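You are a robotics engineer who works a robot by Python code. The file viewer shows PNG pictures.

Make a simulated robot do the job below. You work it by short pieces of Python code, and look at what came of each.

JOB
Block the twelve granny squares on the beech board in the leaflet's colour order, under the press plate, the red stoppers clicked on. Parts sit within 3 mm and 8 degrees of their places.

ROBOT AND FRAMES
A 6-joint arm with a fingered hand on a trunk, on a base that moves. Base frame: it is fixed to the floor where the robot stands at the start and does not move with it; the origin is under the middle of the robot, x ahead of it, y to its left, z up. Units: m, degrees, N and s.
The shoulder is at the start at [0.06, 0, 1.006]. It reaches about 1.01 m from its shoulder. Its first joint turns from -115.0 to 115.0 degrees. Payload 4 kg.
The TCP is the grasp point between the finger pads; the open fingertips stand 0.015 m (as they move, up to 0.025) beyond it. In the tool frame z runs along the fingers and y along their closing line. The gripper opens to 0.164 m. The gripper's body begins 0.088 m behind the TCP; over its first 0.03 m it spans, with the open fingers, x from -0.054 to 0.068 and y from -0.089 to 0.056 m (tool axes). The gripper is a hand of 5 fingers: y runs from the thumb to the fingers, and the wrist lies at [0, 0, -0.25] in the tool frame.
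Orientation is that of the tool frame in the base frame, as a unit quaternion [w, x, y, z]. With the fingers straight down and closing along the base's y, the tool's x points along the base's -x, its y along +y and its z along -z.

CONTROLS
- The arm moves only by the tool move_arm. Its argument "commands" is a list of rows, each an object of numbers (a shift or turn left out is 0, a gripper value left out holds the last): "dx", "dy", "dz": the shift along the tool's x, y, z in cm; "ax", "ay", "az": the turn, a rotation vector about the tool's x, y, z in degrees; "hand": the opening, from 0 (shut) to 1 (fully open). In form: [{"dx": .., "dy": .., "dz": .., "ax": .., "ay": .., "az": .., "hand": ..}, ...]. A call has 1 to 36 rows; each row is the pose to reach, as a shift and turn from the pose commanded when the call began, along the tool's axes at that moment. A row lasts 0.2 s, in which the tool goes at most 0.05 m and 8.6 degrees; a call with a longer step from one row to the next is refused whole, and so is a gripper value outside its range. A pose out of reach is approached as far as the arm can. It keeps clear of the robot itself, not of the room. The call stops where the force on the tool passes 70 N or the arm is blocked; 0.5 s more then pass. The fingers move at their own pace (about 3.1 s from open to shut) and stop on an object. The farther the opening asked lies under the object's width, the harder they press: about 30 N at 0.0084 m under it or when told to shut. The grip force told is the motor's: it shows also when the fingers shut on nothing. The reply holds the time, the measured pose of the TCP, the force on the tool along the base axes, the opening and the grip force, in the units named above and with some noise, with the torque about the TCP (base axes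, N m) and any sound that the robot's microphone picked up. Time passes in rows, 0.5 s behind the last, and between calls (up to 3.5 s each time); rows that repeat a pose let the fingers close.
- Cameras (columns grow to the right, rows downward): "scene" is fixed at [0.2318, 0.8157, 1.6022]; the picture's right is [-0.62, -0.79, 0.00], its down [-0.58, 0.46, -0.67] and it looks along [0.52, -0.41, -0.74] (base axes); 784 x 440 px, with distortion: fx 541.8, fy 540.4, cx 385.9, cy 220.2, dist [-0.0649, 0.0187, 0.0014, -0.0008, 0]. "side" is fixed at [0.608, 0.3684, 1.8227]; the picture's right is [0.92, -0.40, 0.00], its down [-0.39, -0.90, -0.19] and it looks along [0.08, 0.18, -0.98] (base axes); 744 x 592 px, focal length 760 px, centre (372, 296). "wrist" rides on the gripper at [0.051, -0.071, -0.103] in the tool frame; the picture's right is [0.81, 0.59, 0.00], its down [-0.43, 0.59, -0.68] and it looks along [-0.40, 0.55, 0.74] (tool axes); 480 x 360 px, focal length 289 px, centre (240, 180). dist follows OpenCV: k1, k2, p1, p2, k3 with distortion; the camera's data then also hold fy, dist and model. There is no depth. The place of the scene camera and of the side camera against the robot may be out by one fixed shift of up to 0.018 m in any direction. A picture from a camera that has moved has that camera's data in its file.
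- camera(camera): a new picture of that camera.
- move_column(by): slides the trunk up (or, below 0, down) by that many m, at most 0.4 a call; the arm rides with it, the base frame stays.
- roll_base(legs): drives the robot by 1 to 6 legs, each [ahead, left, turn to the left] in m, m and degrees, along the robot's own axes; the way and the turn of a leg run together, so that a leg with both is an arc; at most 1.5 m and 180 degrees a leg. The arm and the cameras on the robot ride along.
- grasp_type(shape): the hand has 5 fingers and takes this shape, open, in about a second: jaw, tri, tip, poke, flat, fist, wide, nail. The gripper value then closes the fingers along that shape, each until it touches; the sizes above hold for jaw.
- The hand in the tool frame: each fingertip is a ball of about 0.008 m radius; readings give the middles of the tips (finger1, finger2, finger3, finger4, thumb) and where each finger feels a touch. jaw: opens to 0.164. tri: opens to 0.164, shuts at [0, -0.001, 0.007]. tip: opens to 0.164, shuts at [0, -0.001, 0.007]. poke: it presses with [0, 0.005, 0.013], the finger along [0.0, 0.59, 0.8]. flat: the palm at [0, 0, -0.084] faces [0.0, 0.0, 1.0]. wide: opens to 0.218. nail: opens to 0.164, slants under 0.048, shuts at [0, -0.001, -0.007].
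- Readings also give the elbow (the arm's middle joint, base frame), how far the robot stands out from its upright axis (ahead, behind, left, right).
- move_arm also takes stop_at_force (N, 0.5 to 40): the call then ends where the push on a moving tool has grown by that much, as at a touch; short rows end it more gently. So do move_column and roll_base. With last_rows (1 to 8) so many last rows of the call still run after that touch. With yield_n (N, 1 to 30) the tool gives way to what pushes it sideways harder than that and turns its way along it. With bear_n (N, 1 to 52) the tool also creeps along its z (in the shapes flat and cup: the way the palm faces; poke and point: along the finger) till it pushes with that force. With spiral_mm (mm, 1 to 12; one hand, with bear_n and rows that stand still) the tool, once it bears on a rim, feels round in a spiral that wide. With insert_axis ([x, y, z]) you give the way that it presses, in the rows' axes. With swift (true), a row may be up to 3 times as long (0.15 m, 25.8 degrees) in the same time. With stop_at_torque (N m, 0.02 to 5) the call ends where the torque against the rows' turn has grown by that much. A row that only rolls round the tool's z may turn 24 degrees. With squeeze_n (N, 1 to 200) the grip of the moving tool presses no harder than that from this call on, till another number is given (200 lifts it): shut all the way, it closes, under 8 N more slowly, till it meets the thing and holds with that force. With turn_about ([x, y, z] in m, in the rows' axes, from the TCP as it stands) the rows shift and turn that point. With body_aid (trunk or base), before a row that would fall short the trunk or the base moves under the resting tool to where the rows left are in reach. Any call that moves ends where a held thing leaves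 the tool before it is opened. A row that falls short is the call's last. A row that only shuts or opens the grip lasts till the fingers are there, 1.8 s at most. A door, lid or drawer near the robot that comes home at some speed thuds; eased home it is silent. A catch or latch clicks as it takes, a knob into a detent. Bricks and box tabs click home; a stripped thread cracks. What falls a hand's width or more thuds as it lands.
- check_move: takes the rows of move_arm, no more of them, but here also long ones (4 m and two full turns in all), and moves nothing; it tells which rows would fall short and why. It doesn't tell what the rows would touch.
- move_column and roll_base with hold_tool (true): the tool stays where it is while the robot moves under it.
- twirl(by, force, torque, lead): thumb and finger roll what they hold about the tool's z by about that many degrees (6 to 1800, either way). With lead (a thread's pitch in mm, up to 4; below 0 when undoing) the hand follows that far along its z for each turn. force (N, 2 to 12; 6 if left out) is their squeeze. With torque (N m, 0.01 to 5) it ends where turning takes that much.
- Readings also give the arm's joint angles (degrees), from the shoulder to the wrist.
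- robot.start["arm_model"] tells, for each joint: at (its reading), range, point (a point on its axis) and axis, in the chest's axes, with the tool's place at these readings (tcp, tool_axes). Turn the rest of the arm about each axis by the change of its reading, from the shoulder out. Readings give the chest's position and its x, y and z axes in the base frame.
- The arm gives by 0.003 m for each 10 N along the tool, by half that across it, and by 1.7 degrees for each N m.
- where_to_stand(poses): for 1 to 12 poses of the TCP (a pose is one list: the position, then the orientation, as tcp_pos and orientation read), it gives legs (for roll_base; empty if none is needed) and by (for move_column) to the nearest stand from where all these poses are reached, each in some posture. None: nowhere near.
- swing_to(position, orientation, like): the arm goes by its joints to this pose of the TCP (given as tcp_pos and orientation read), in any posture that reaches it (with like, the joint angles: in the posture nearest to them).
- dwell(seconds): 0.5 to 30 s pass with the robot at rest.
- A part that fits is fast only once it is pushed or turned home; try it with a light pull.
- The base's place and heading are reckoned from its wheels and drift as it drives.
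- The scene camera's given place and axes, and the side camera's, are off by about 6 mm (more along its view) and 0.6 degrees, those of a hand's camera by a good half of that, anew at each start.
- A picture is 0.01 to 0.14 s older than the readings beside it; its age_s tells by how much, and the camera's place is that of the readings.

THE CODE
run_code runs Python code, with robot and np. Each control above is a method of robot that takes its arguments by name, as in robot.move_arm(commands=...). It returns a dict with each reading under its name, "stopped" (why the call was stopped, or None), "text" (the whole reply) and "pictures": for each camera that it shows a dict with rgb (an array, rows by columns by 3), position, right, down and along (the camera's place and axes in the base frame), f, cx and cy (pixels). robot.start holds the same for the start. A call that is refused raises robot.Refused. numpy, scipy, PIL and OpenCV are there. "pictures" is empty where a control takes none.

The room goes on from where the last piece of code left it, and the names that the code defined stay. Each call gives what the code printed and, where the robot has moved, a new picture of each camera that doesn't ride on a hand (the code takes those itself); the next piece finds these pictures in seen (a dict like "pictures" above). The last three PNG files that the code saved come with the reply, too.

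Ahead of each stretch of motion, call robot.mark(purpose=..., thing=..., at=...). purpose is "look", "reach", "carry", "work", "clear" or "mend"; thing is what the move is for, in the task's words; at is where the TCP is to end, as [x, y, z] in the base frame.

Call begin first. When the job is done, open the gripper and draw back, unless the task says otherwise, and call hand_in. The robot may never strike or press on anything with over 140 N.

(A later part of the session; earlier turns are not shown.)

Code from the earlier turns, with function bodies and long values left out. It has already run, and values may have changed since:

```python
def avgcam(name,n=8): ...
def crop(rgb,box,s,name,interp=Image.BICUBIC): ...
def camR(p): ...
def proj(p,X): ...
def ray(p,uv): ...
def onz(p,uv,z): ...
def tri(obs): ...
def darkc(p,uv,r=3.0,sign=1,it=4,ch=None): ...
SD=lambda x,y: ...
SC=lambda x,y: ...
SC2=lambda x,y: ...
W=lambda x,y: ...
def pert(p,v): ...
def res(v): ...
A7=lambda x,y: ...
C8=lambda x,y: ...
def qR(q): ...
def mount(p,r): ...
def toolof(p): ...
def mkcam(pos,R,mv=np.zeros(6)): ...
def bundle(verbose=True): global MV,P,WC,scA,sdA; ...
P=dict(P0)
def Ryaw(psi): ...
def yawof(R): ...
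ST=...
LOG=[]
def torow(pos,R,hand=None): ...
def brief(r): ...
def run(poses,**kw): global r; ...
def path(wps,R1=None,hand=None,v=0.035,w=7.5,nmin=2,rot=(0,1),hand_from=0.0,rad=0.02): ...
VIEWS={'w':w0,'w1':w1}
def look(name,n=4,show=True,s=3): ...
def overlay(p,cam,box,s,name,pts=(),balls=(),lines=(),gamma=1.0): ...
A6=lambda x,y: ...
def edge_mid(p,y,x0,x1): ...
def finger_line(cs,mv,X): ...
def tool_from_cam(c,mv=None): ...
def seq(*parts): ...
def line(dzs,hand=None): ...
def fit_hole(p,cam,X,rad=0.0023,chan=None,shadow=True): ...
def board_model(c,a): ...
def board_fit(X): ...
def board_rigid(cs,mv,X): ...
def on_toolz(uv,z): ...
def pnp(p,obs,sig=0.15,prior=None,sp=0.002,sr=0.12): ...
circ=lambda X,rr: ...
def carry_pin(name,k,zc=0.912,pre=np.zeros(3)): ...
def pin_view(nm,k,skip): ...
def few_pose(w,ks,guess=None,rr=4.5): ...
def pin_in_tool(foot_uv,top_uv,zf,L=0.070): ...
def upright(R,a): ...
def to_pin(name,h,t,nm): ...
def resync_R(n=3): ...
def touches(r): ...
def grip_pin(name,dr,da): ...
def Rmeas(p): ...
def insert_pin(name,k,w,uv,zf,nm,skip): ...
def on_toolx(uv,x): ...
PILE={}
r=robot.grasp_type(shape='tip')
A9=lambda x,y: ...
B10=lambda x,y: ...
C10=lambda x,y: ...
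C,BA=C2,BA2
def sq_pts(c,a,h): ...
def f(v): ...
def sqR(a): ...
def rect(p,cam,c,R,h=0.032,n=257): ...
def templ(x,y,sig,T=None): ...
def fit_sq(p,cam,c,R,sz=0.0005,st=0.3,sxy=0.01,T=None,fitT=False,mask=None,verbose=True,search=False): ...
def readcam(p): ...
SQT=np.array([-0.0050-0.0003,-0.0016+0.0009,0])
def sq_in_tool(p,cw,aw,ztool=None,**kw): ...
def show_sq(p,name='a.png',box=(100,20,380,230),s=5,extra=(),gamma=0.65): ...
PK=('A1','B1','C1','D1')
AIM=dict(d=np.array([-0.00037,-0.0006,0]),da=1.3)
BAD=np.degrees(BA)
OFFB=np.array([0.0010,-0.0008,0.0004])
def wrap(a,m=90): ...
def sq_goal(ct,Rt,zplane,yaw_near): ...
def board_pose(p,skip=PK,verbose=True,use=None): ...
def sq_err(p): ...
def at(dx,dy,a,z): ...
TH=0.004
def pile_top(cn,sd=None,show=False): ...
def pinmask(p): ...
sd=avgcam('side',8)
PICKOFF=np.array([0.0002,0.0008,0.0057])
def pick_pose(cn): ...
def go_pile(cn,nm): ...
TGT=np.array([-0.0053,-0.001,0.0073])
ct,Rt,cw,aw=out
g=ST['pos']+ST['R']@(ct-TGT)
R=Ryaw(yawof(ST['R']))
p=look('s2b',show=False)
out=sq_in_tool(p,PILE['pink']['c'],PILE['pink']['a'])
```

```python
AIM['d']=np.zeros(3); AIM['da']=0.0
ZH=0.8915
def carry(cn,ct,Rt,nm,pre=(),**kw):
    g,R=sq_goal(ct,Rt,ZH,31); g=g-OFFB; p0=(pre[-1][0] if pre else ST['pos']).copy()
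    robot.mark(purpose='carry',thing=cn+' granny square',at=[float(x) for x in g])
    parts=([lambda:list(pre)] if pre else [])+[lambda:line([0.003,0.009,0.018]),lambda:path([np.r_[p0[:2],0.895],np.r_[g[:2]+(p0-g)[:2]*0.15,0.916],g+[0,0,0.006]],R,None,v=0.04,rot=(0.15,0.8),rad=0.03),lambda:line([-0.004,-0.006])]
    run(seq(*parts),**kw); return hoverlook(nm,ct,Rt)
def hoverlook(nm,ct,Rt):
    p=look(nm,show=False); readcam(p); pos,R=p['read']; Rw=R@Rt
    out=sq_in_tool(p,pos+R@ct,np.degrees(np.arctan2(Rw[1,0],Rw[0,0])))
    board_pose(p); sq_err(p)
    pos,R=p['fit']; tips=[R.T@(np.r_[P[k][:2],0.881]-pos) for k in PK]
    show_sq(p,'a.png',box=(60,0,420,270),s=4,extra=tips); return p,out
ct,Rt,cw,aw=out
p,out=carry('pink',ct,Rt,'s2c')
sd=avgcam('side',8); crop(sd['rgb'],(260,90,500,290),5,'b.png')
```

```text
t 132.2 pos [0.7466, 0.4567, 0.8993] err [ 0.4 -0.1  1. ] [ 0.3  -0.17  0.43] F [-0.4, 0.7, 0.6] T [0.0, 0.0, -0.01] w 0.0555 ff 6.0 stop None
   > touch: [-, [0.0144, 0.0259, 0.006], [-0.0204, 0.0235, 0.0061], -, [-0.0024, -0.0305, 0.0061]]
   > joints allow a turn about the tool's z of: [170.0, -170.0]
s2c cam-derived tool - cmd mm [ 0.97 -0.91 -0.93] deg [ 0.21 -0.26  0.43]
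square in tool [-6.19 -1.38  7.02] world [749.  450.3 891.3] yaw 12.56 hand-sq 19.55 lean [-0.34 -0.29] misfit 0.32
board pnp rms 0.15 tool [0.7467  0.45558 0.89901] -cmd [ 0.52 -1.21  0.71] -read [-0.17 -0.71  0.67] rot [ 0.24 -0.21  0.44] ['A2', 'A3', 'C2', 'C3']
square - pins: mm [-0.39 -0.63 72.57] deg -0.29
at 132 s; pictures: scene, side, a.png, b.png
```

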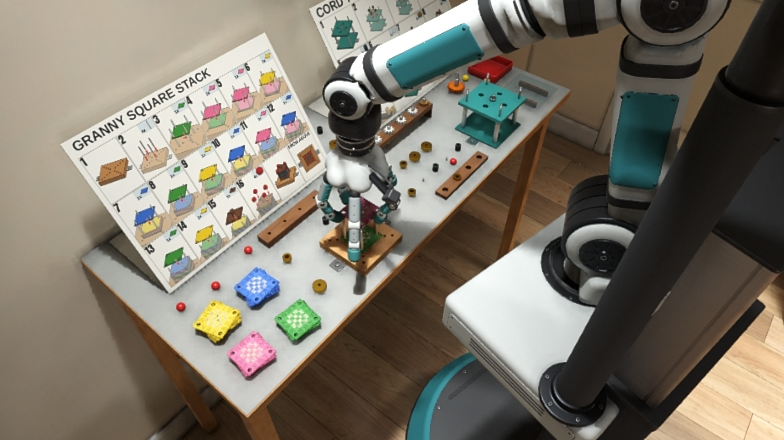

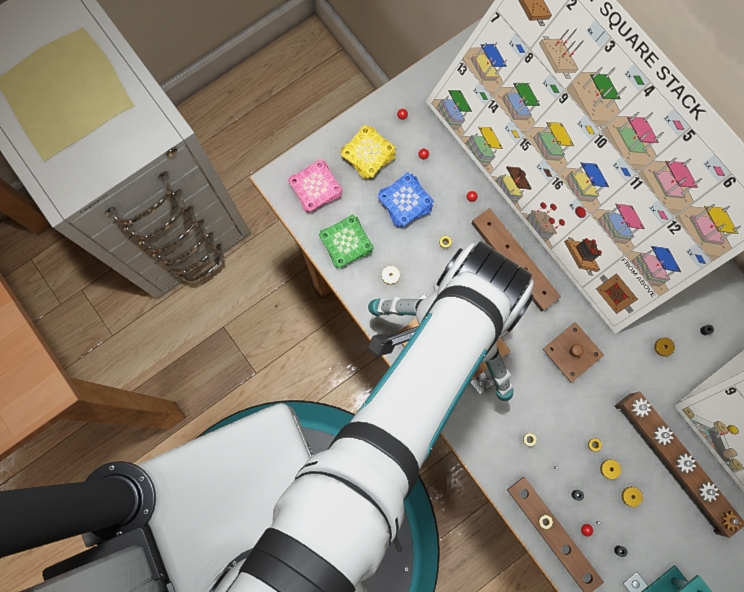

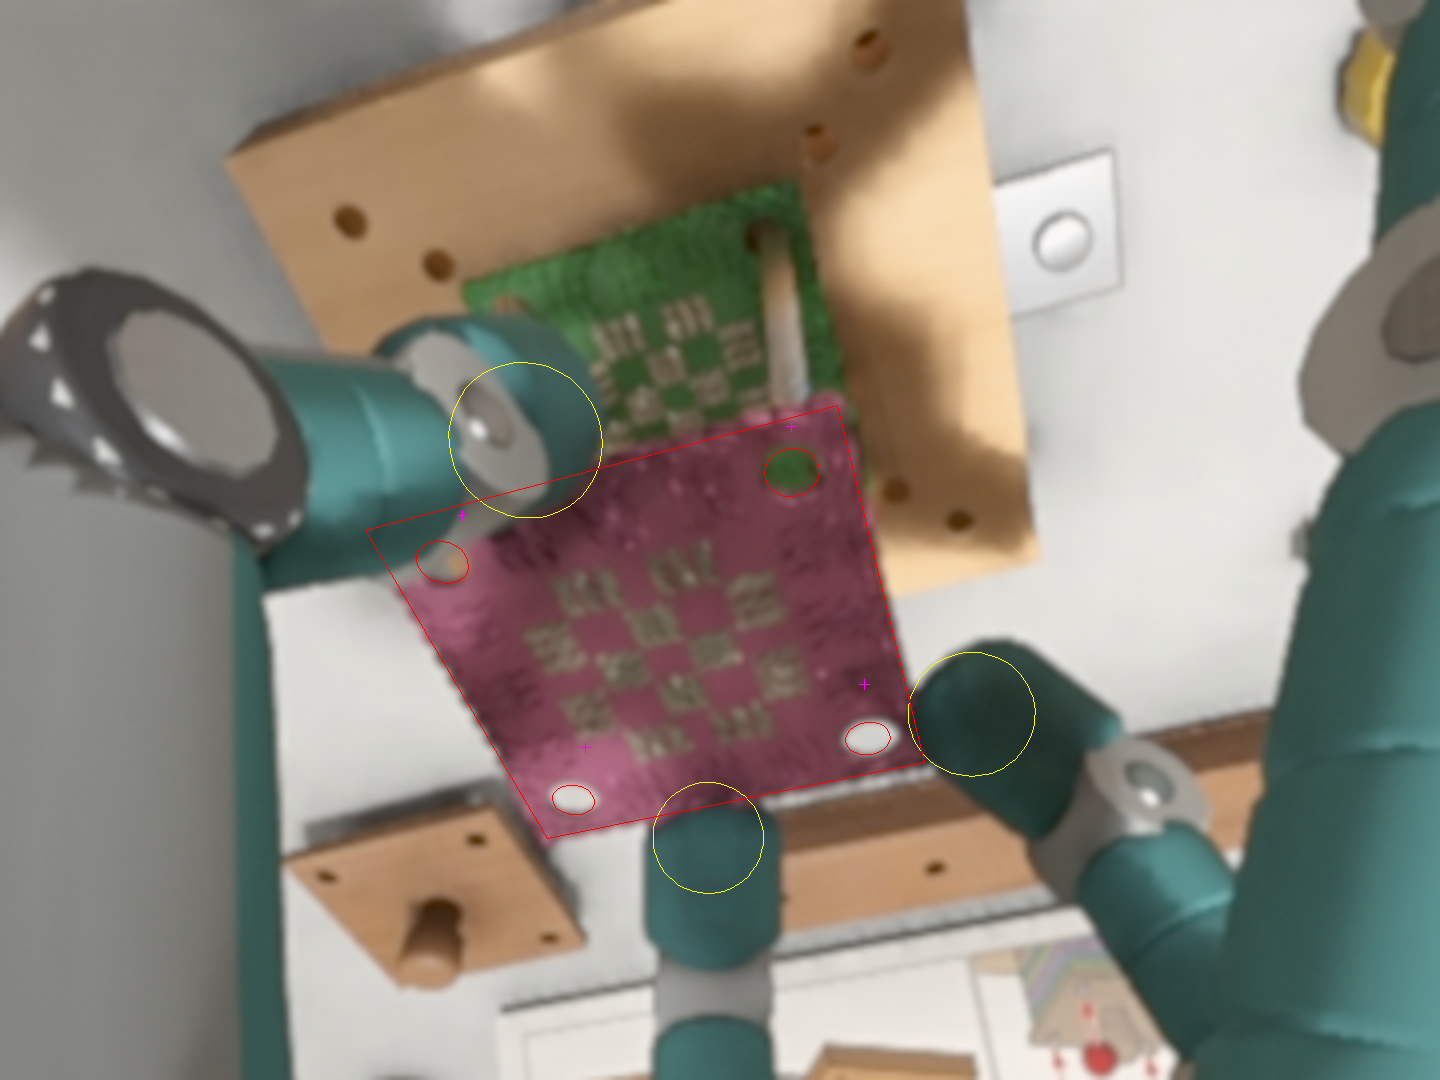

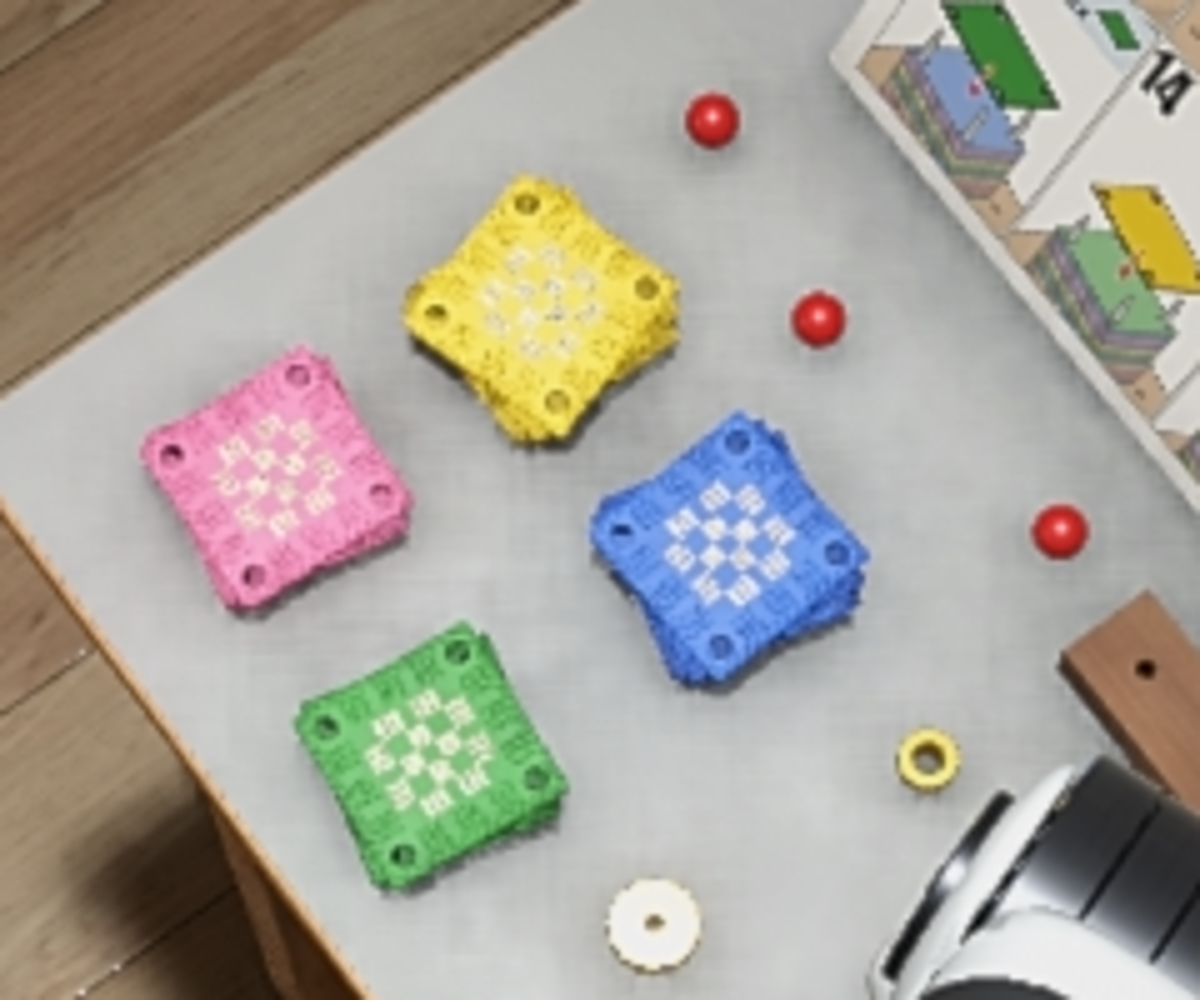

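```python
NS=1  # squares on the board
def thread(cn,p,zend,f=3.0):
    e,da=sq_err(p); ct,Rt=p['sq']; zp=C[2]+e[2]
    R=Ryaw(yawof(ST['R'])-da+AIM['da']); g=ST['pos']+ST['R']@ct-R@ct; g[:2]+=(AIM['d']-e)[:2]
    zs=[zp-0.002,0.8865]+list(np.arange(0.8845,0.8675,-0.002)); z=zs[-1]
    n=int(np.ceil((z-0.002-zend)/0.005)); zs+=list(np.linspace(z,zend+0.002,n+1)[1:])+[zend]
    ps=[(g+[0,0,z-zp],R,None) for z in zs]
    robot.mark(purpose='carry',thing=cn+' granny square',at=[float(x) for x in ps[-1][0]])
    run(ps,stop_at_force=f); ST['zoff']=g[2]-zp; ST['zend']=zend
    if r['stopped']: ST['pos']=np.r_[ST['aim'][0][:2],r['tcp_pos'][2]-0.0005]; print('hole plane at stop',round(ST['pos'][2]-ST['zoff'],4))
    return r
thread('pink',p,0.829)
p2,out=hoverlook('s2d',*p['sq'])
```

```text
square - pins: mm [-0.39 -0.63 72.57] deg -0.29
t 136.5 pos [0.7465, 0.4575, 0.8359] err [-0.   0.1  0.6] [ 0.25 -0.27  0.14] F [-0.4, -0.7, 0.4] T [0.04, 0.01, 0.0] w 0.0546 ff 5.5 stop None
   > touch: [-, [0.0142, 0.0268, 0.0072], [-0.0187, 0.0238, 0.0072], -, [-0.0015, -0.0299, 0.0058]]
   > joints allow a turn about the tool's z of: [170.0, -170.0]
s2d cam-derived tool - cmd mm [ 0.11 -1.07  0.96] deg [ 0.13 -0.27  0.08]
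square in tool [-3.22 -4.17  2.45] world [744.8 452.  833.6] yaw 12.86 hand-sq 19.21 lean [2.04 0.54] misfit 0.66
too few holes
square - pins: mm [-4.47  1.72 14.2 ] deg 0.01
at 137 s; pictures: scene, side, a.png
```

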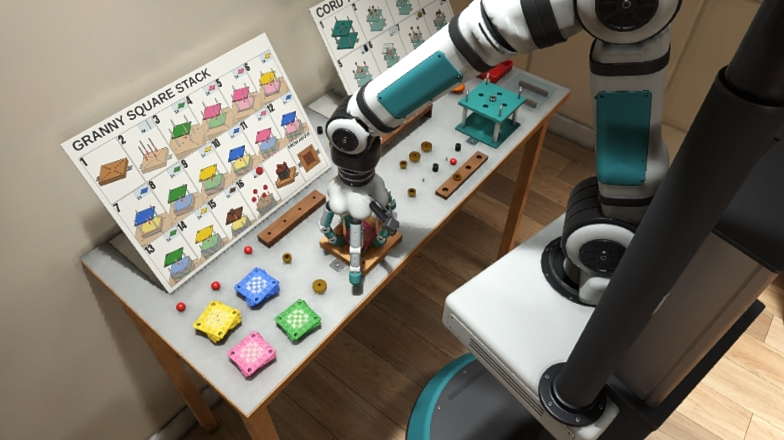

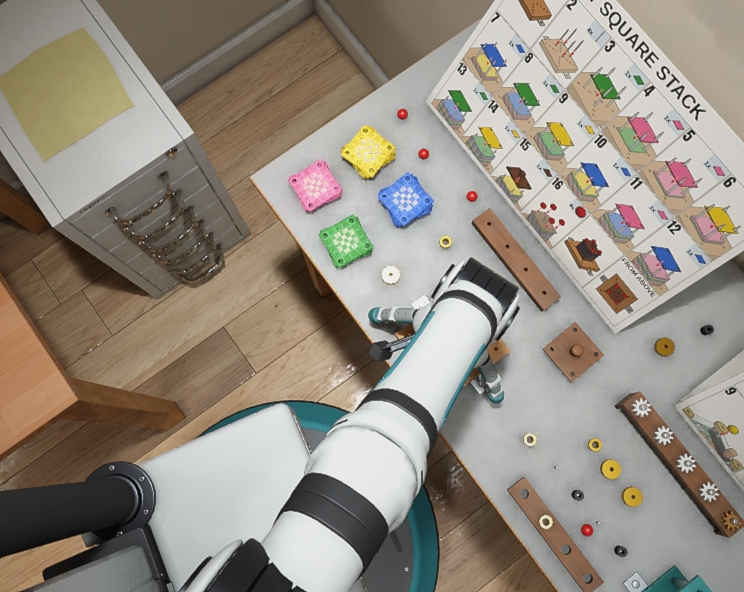

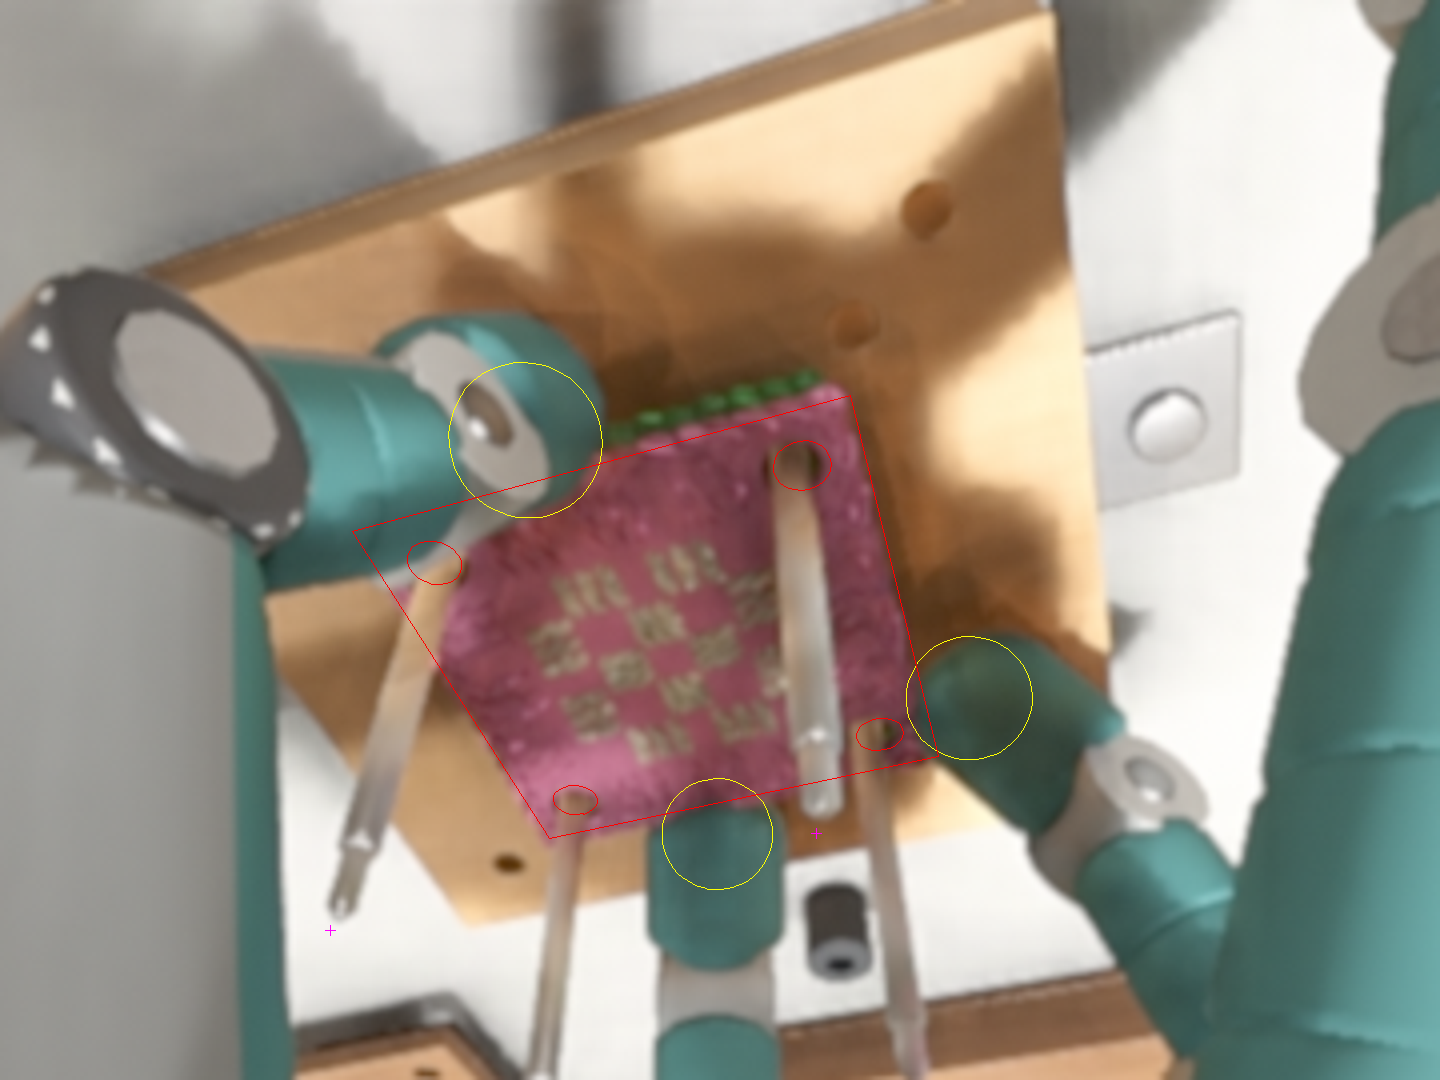

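```python
POFF={k:PICKOFF.copy() for k in PILE}; POFF['pink']=PICKOFF+[0.0013,0.0008,-0.0022]
def pick_pose(cn):
    q=PILE[cn]; R=Ryaw(q['a']+18); return q['c']-R@SQT+POFF[cn],R
def stack_top(p,z):
    readcam(p); p['fit']=p['read']; m=pinmask(p)
    return sq_in_tool(p,np.r_[C[:2],z],BAD,mask=m,sz=0.002)
def release(cn,nm):
    global NS
    robot.mark(purpose='clear',thing=cn+' granny square',at=[float(x) for x in ST['pos']])
    run([(ST['pos'],ST['R'],0.42)]); NS+=1
    p=look(nm,show=False); o=stack_top(p,0.8222+TH*(NS-1)); print('layer',NS,'plane above board mm',round((o[2][2]-C[2])*1e3,1)); show_sq(p,'b.png',box=(60,0,420,300),s=3); return p
PILE['pink']['n']=2
sd=avgcam('side',8)
for cn in PILE: pile_top(cn,sd)
pr=release('pink','s2e')
p,out=go_pile('pink','s3a')
```

```text
green top [674.2 635.6 818.8] shift [ 0.  -1.1] yaw 7.5 expected 7.4 misfit 0.19
pink top [666.4 726.2 818.8] shift [0.3 0.2] yaw 10.3 expected 9.5 misfit 0.24
yellow top [753.6 741.6 822.8] shift [-0.1 -0.8] yaw 29.8 expected 29.1 misfit 0.25
blue top [772.5 656.3 822.8] shift [-0.4 -0.5] yaw 16.4 expected 16.3 misfit 0.19
t 138.2 pos [0.7464, 0.4575, 0.8361] err [-0.1  0.1  0.8] [ 0.25 -0.27  0.14] F [0.3, 0.0, 0.5] T [-0.01, -0.05, 0.01] w 0.0674 ff 0.1 stop None
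   > mean force: [0.1, -0.02, 0.12]
   > joints allow a turn about the tool's z of: [170.0, -170.0]
s2e cam-derived tool - cmd mm [ 0.05 -1.05  1.2 ] deg [ 0.15 -0.29  0.08]
square in tool [-6.14 -1.58 10.88] world [748.5 450.9 825.4] yaw 13.2 hand-sq 18.87 lean [-0.18 -0.01] misfit 0.34
layer 2 plane above board mm 6.0
t 142.0 pos [0.6649, 0.7319, 0.8248] err [-1.1 -0.9  2.5] [0.27 0.24 0.03] F [-0.7, 1.3, -0.6] T [-0.01, 0.0, -0.01] w 0.0674 ff 0.1 stop None
   > joints allow a turn about the tool's z of: [130.0, -200.0]
s3a cam-derived tool - cmd mm [-0.09 -2.06  0.95] deg [ 0.11  0.15 -0.08]
square in tool [-5.34 -1.31  8.41] world [666.7 726.  815.6] yaw 10.68 hand-sq 17.57 lean [-0.12 -0.11] misfit 0.32
at 142 s; pictures: scene, side, b.png, a.png
```

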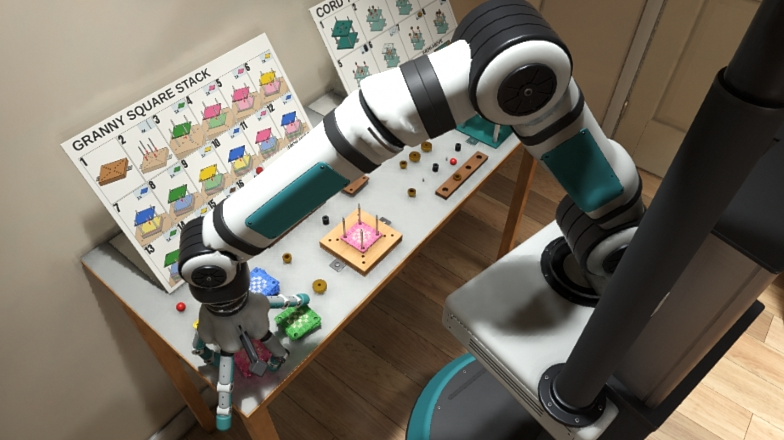

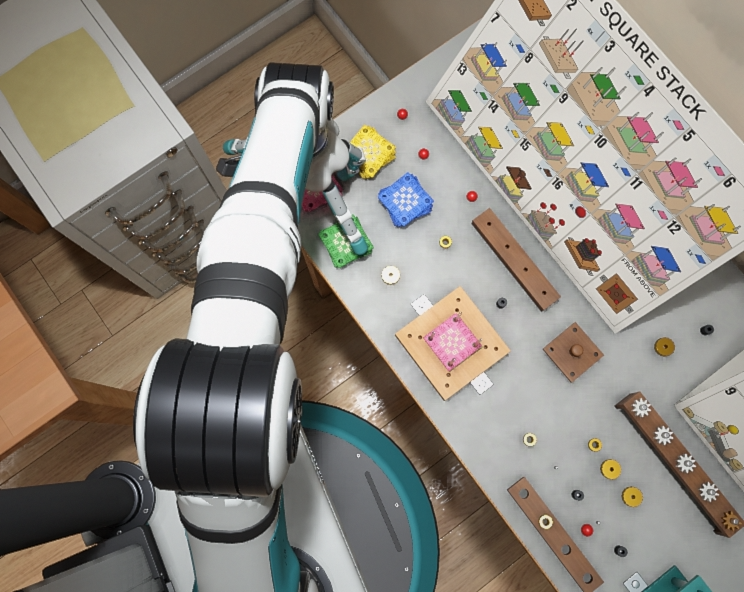

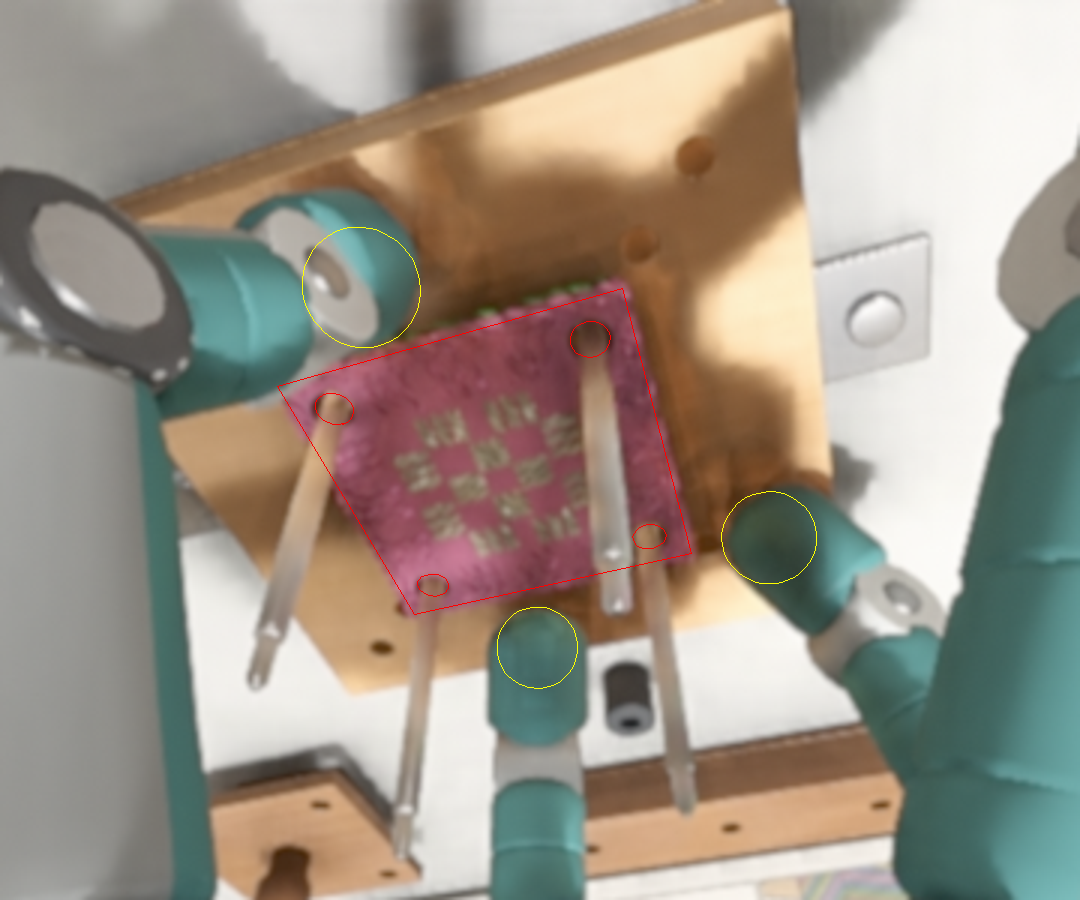

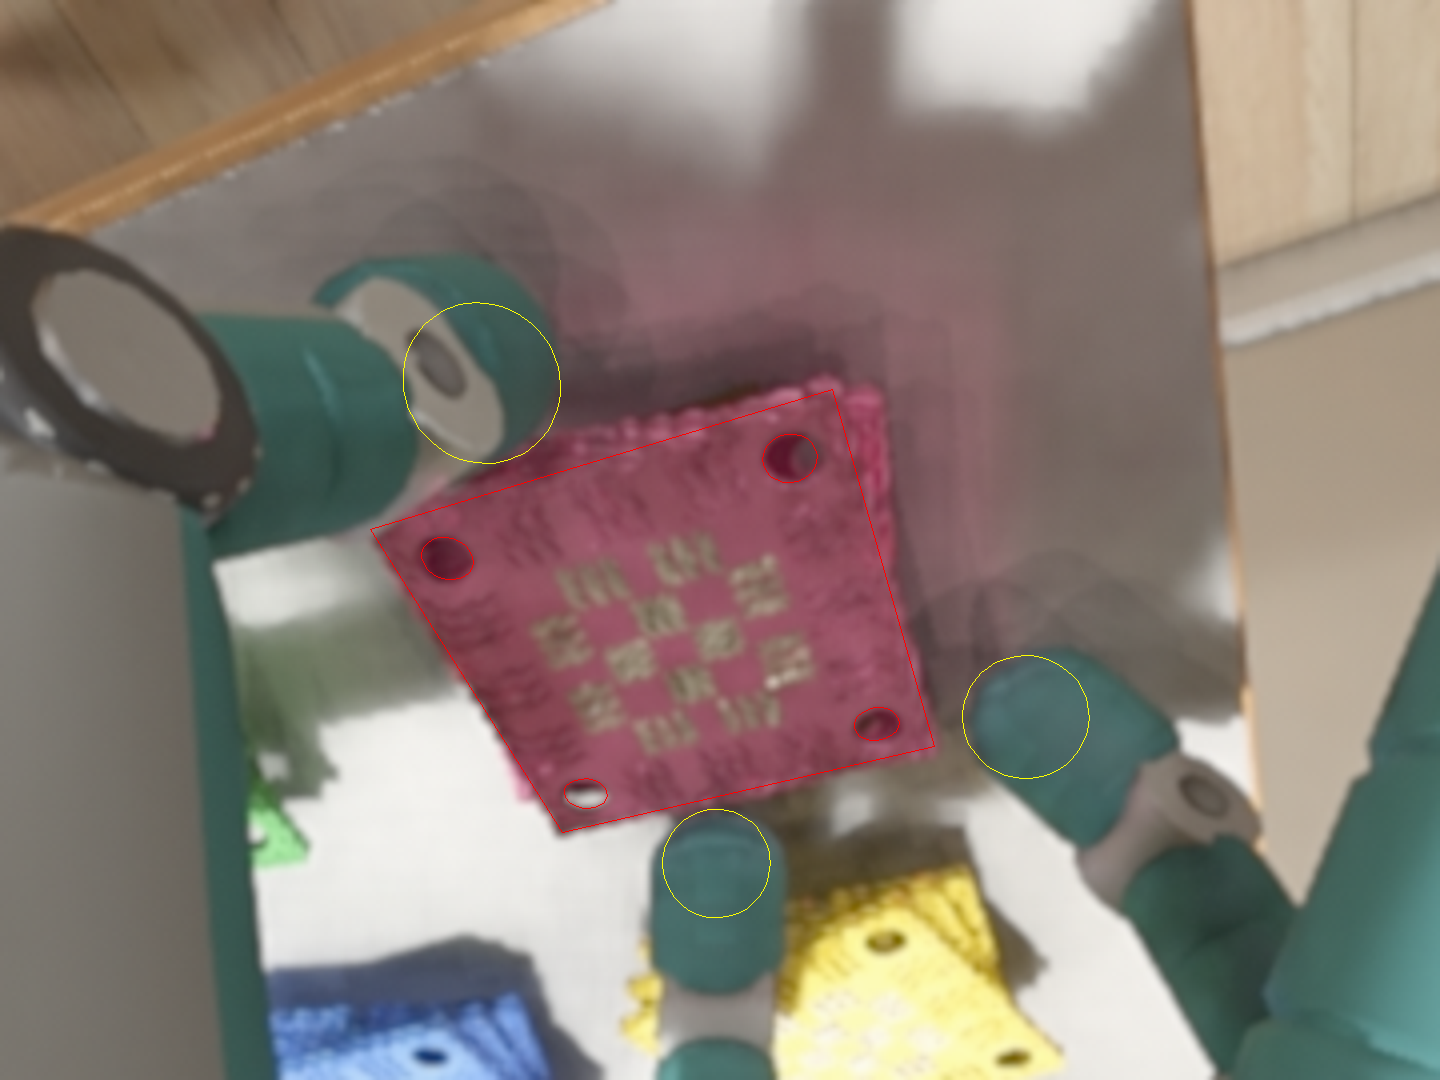

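```python
def grab(cn,out,nm):
    ct,Rt,cw,aw=out; d=ct-TGT; d[:2]*=(np.linalg.norm(d[:2])>0.0009); d[2]*=abs(d[2])>0.0005
    dpsi=wrap(aw+18-yawof(VIEWS[nm[:-1]+'a']['read'][1])); dpsi*=abs(dpsi)>1.5
    R=Ryaw(yawof(ST['R'])+dpsi); g=ST['pos']+ST['R']@(d+TGT)-R@TGT
    POFF[cn]=POFF[cn]+0.7*ST['R']@(ct-TGT); PILE[cn]['n']-=1
    pre=([(g,R,0.42)] if np.abs(d).max()>0 or dpsi else [])+[(g,R,0.0),(g,R,0.0)]
    ct=np.array([-0.0058,-0.0013,0.0071]); Rt=Ryaw(18.8).T@sqR(0)
    return carry(cn,ct,Rt,nm,pre=pre,squeeze_n=6)
p,out=grab('pink',out,'s3c')
sd=avgcam('side',8); crop(sd['rgb'],(260,90,500,290),4,'b.png')
```

```text
t 146.6 pos [0.7474, 0.455, 0.8994] err [ 1.1 -1.7  1.2] [ 0.2  -0.11  0.03] F [0.4, 0.6, 0.8] T [-0.03, 0.0, -0.01] w 0.0538 ff 5.8 stop None
   > touch: [-, [0.0131, 0.0243, 0.0057], [-0.0194, 0.0244, 0.0067], -, [-0.0012, -0.0301, 0.0057]]
   > joints allow a turn about the tool's z of: [170.0, -170.0]
s3c cam-derived tool - cmd mm [ 1.   -1.52  0.83] deg [ 0.08 -0.1   0.01]
square in tool [-7.31 -1.7   5.7 ] world [749.8 448.  893.5] yaw 10.93 hand-sq 20.75 lean [-0.44 -0.13] misfit 0.31
board pnp rms 0.05 tool [0.74683 0.4547  0.89976] -cmd [ 0.53 -1.98  1.56] -read [-0.52 -0.38  0.55] rot [ 0.13 -0.09  0.05] ['A3', 'C2', 'C3']
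square - pins: mm [-0.   -2.67 74.63] deg -1.9
at 147 s; pictures: scene, side, a.png, b.png
```

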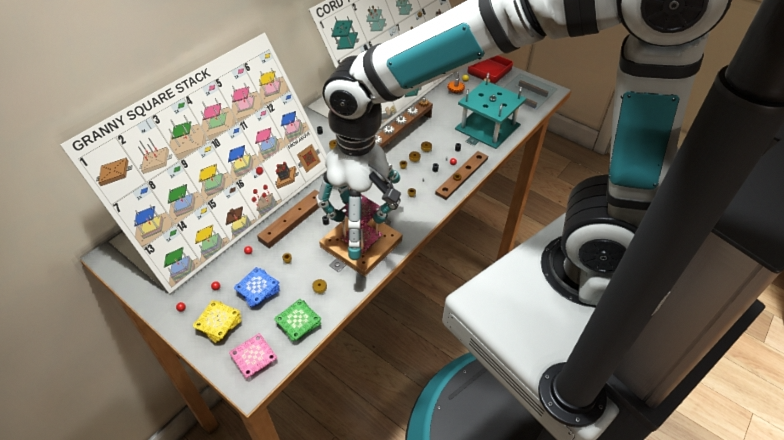

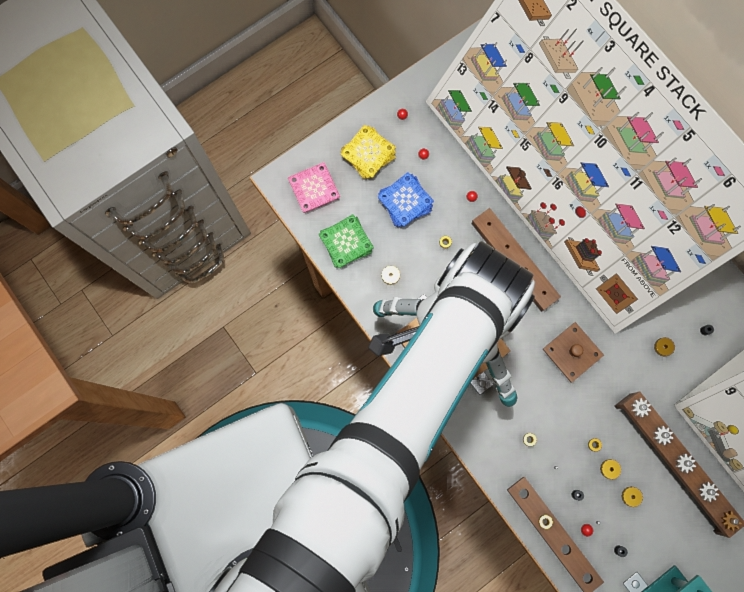

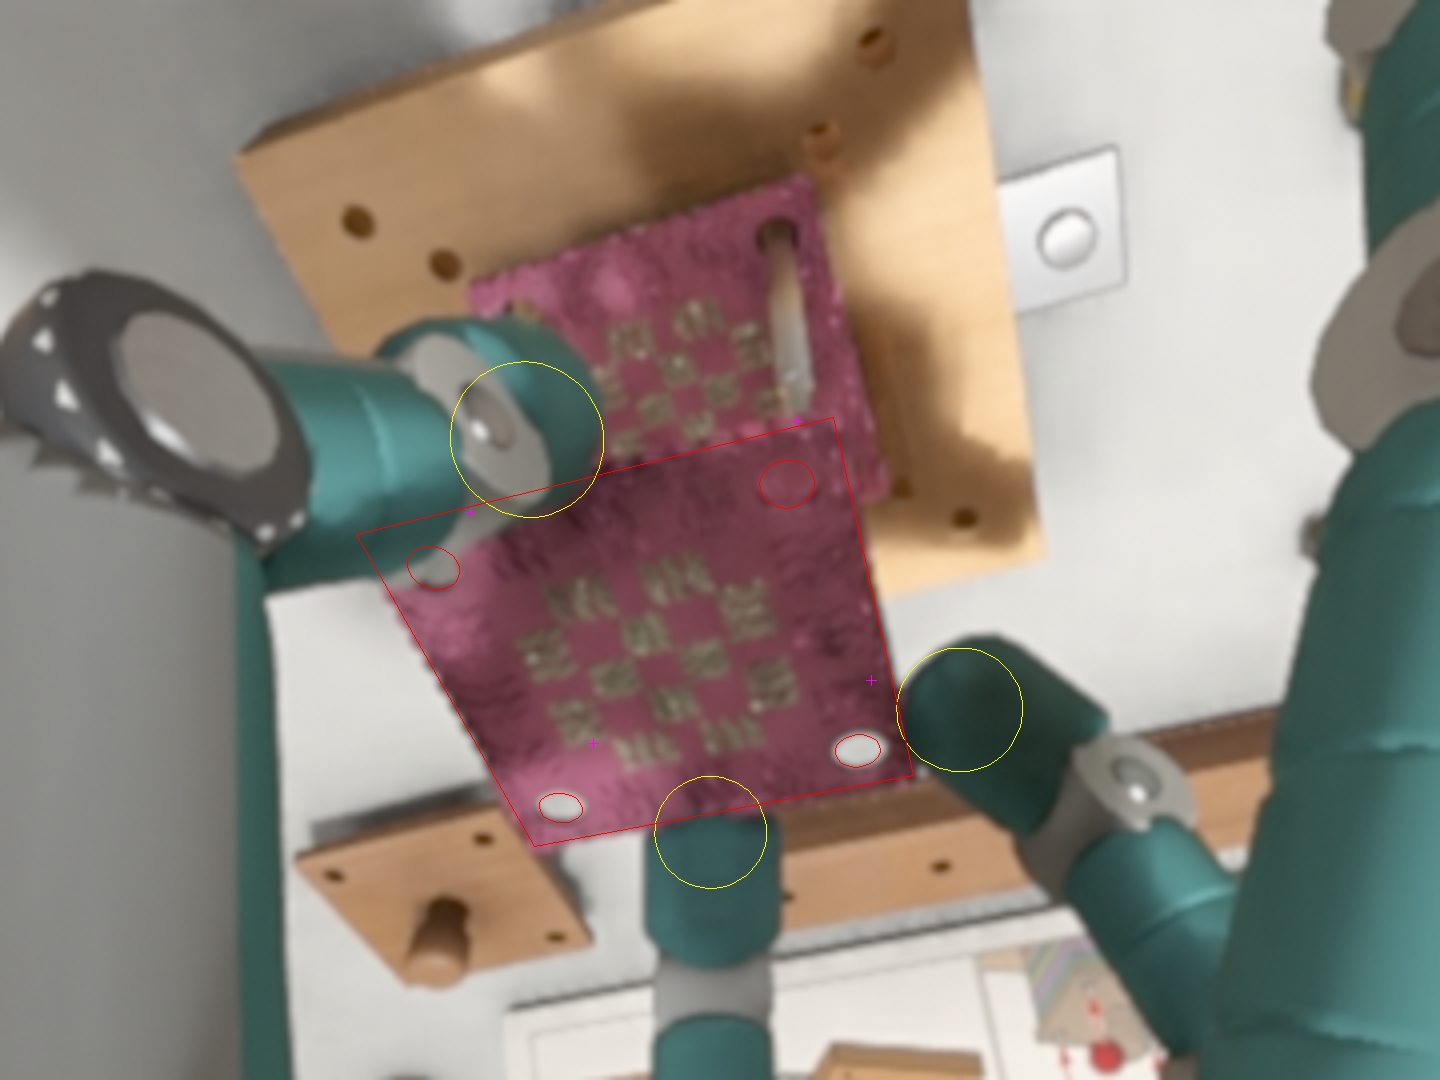

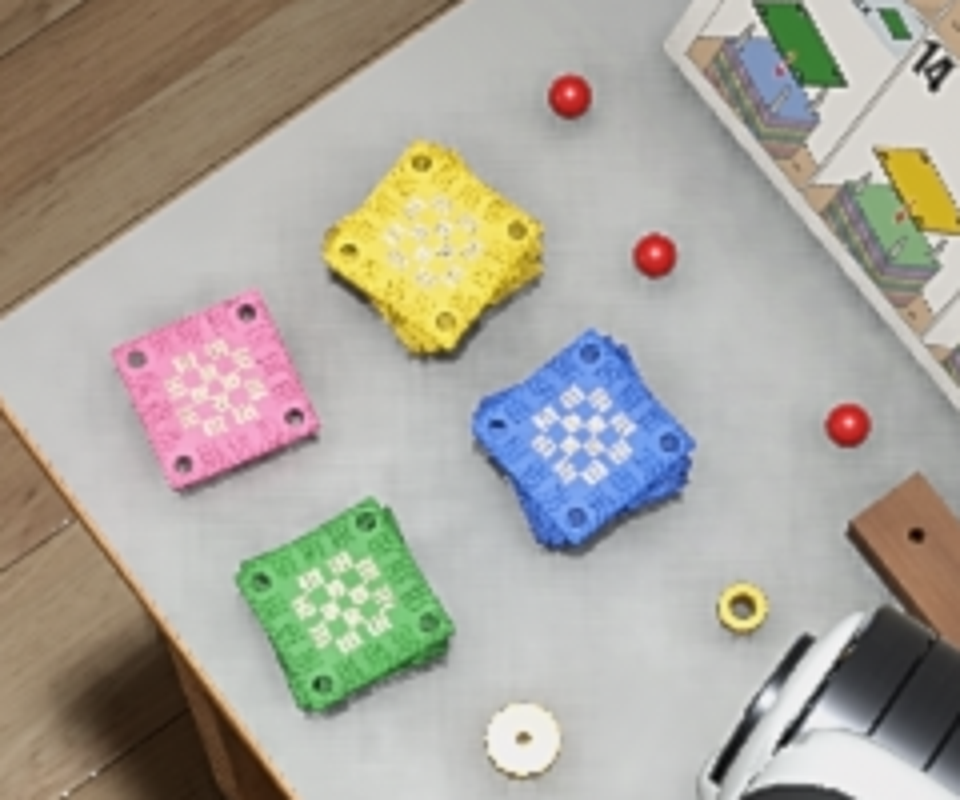

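```python
def refit(p,n=2,**kw):
    for i in range(n):
        ct,Rt=p['sq']; pos,R=p['read']; Rw=R@Rt
        out=sq_in_tool(p,pos+R@ct,np.degrees(np.arctan2(Rw[1,0],Rw[0,0])),**kw)
    sq_err(p); return out
refit(p,2,sz=0.002,st=0.15); refit(p,1,sz=0.002,st=1.0)
q=VIEWS['s2c']; old=q['sq']; refit(q,2,sz=0.002,st=0.15); refit(q,1,sz=0.002,st=1.0); q['sq']=old
refit(p,1,sz=0.002,st=0.15)
show_sq(p,'a.png',box=(130,90,320,230),s=8)
```

```text
square in tool [-7.25 -1.78  5.59] world [749.7 448.  893.6] yaw 10.92 hand-sq 20.75 lean [-0.38 -0.12] misfit 0.31
square in tool [-7.25 -1.78  5.59] world [749.7 448.  893.6] yaw 10.92 hand-sq 20.75 lean [-0.38 -0.12] misfit 0.31
square - pins: mm [-0.1  -2.65 74.75] deg -1.91
square in tool [-7.4  -1.6   5.86] world [749.9 448.  893.3] yaw 11.04 hand-sq 20.64 lean [-0.82 -0.35] misfit 0.31
square - pins: mm [ 0.13 -2.69 74.48] deg -1.79
square in tool [-6.17 -1.41  6.98] world [749.  450.3 891.3] yaw 12.56 hand-sq 19.55 lean [-0.32 -0.29] misfit 0.32
square in tool [-6.17 -1.41  6.98] world [749.  450.3 891.3] yaw 12.56 hand-sq 19.55 lean [-0.32 -0.29] misfit 0.32
square - pins: mm [-0.42 -0.63 72.61] deg -0.29
square in tool [-6.27 -1.27  7.17] world [749.2 450.3 891.1] yaw 12.79 hand-sq 19.31 lean [-0.69 -0.83] misfit 0.31
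square - pins: mm [-0.25 -0.64 72.41] deg -0.06
square in tool [-7.25 -1.77  5.59] world [749.7 448.  893.6] yaw 10.93 hand-sq 20.75 lean [-0.38 -0.12] misfit 0.31
square - pins: mm [-0.09 -2.65 74.74] deg -1.91
at 147 s; pictures: a.png
```

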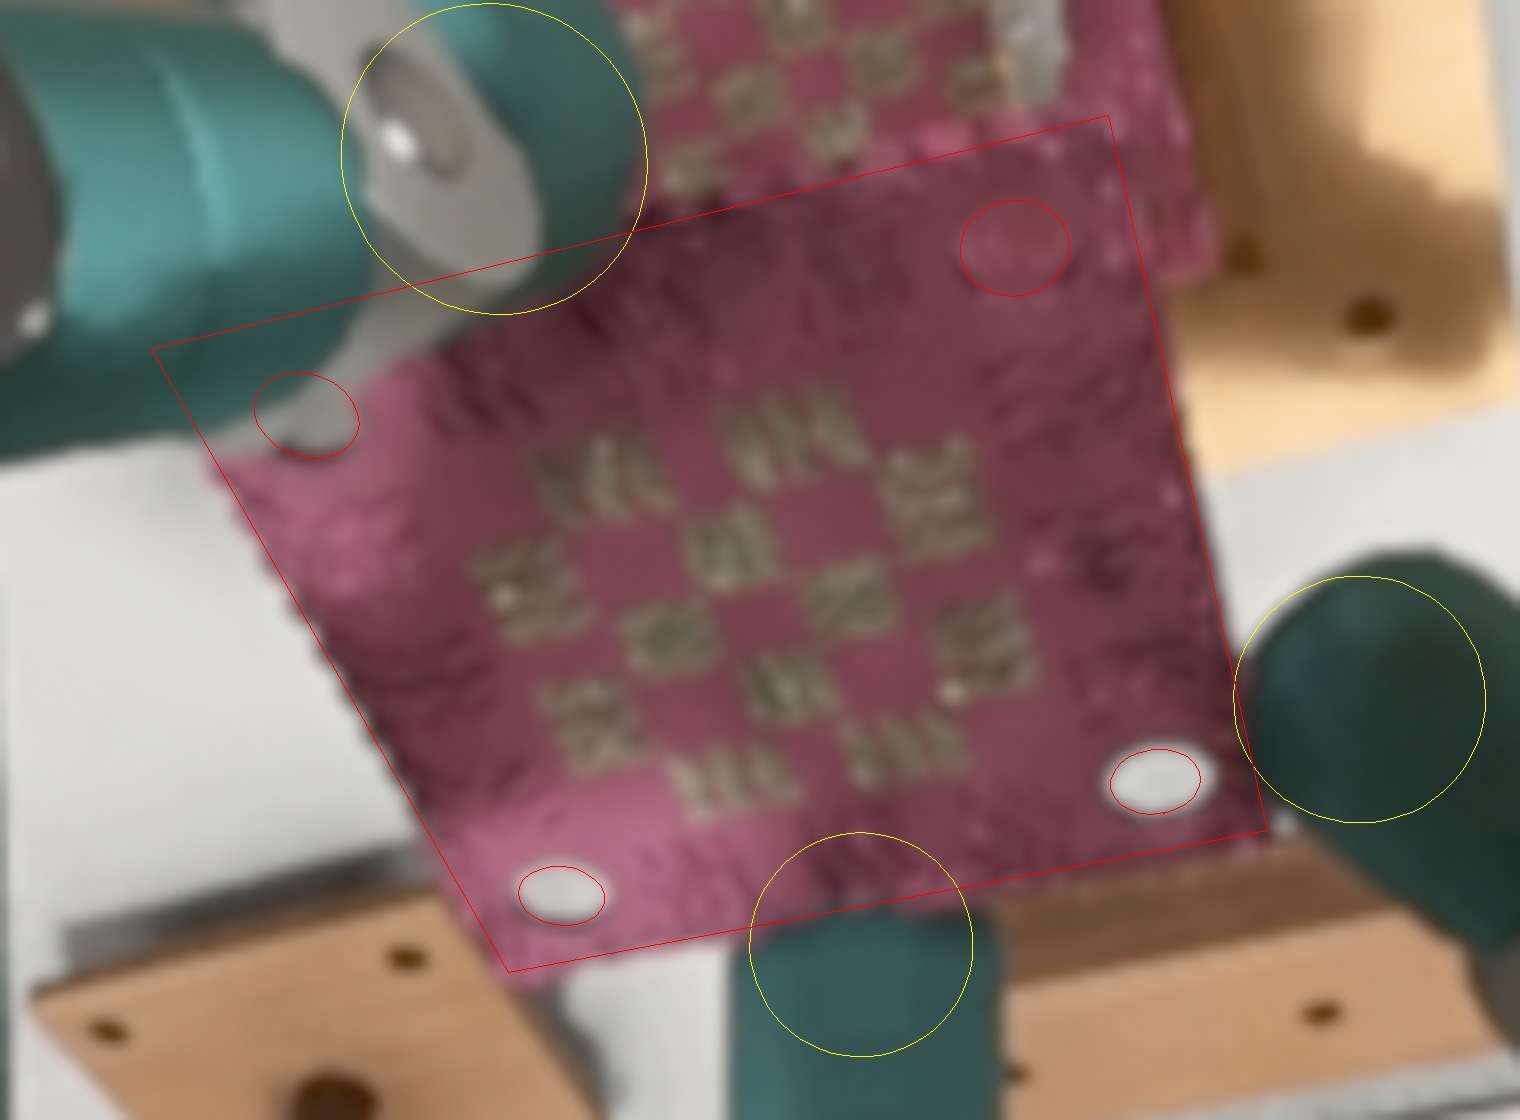

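```python
def heldlook(nm,sq):
    p=look(nm,show=False); readcam(p); p['fit']=p['read']; pos,R=p['read']; ct,Rt=sq; Rw=R@Rt
    sq_in_tool(p,pos+R@ct,np.degrees(np.arctan2(Rw[1,0],Rw[0,0])),mask=pinmask(p),sz=0.002); sq_err(p); show_sq(p,'a.png',box=(60,0,420,300),s=3); return p
thread('pink',p,0.8306)
p2=heldlook('s3d',p['sq'])
```

```text
square - pins: mm [-0.09 -2.65 74.74] deg -1.91
t 151.1 pos [0.7461, 0.4592, 0.8368] err [-0.1 -0.1  2.2] [0.   0.   0.13] F [-0.5, -1.5, 2.4] T [-0.09, -0.01, -0.02] w 0.0537 ff 6.2 stop None
   > touch: [-, [0.0136, 0.0237, 0.0031], [-0.018, 0.0241, 0.007], -, [-0.0021, -0.0285, 0.0066]]
   > joints allow a turn about the tool's z of: [170.0, -170.0]
s3d cam-derived tool - cmd mm [ 0.56 -2.24  1.37] deg [-0.13 -0.07 -0.11]
square in tool [-7.04 -1.49  3.93] world [749.1 451.4 832.5] yaw 12.66 hand-sq 20.91 lean [ 1.37 -6.3 ] misfit 0.34
square - pins: mm [-0.17  1.15 13.07] deg -0.2
at 151 s; pictures: scene, side, a.png
```

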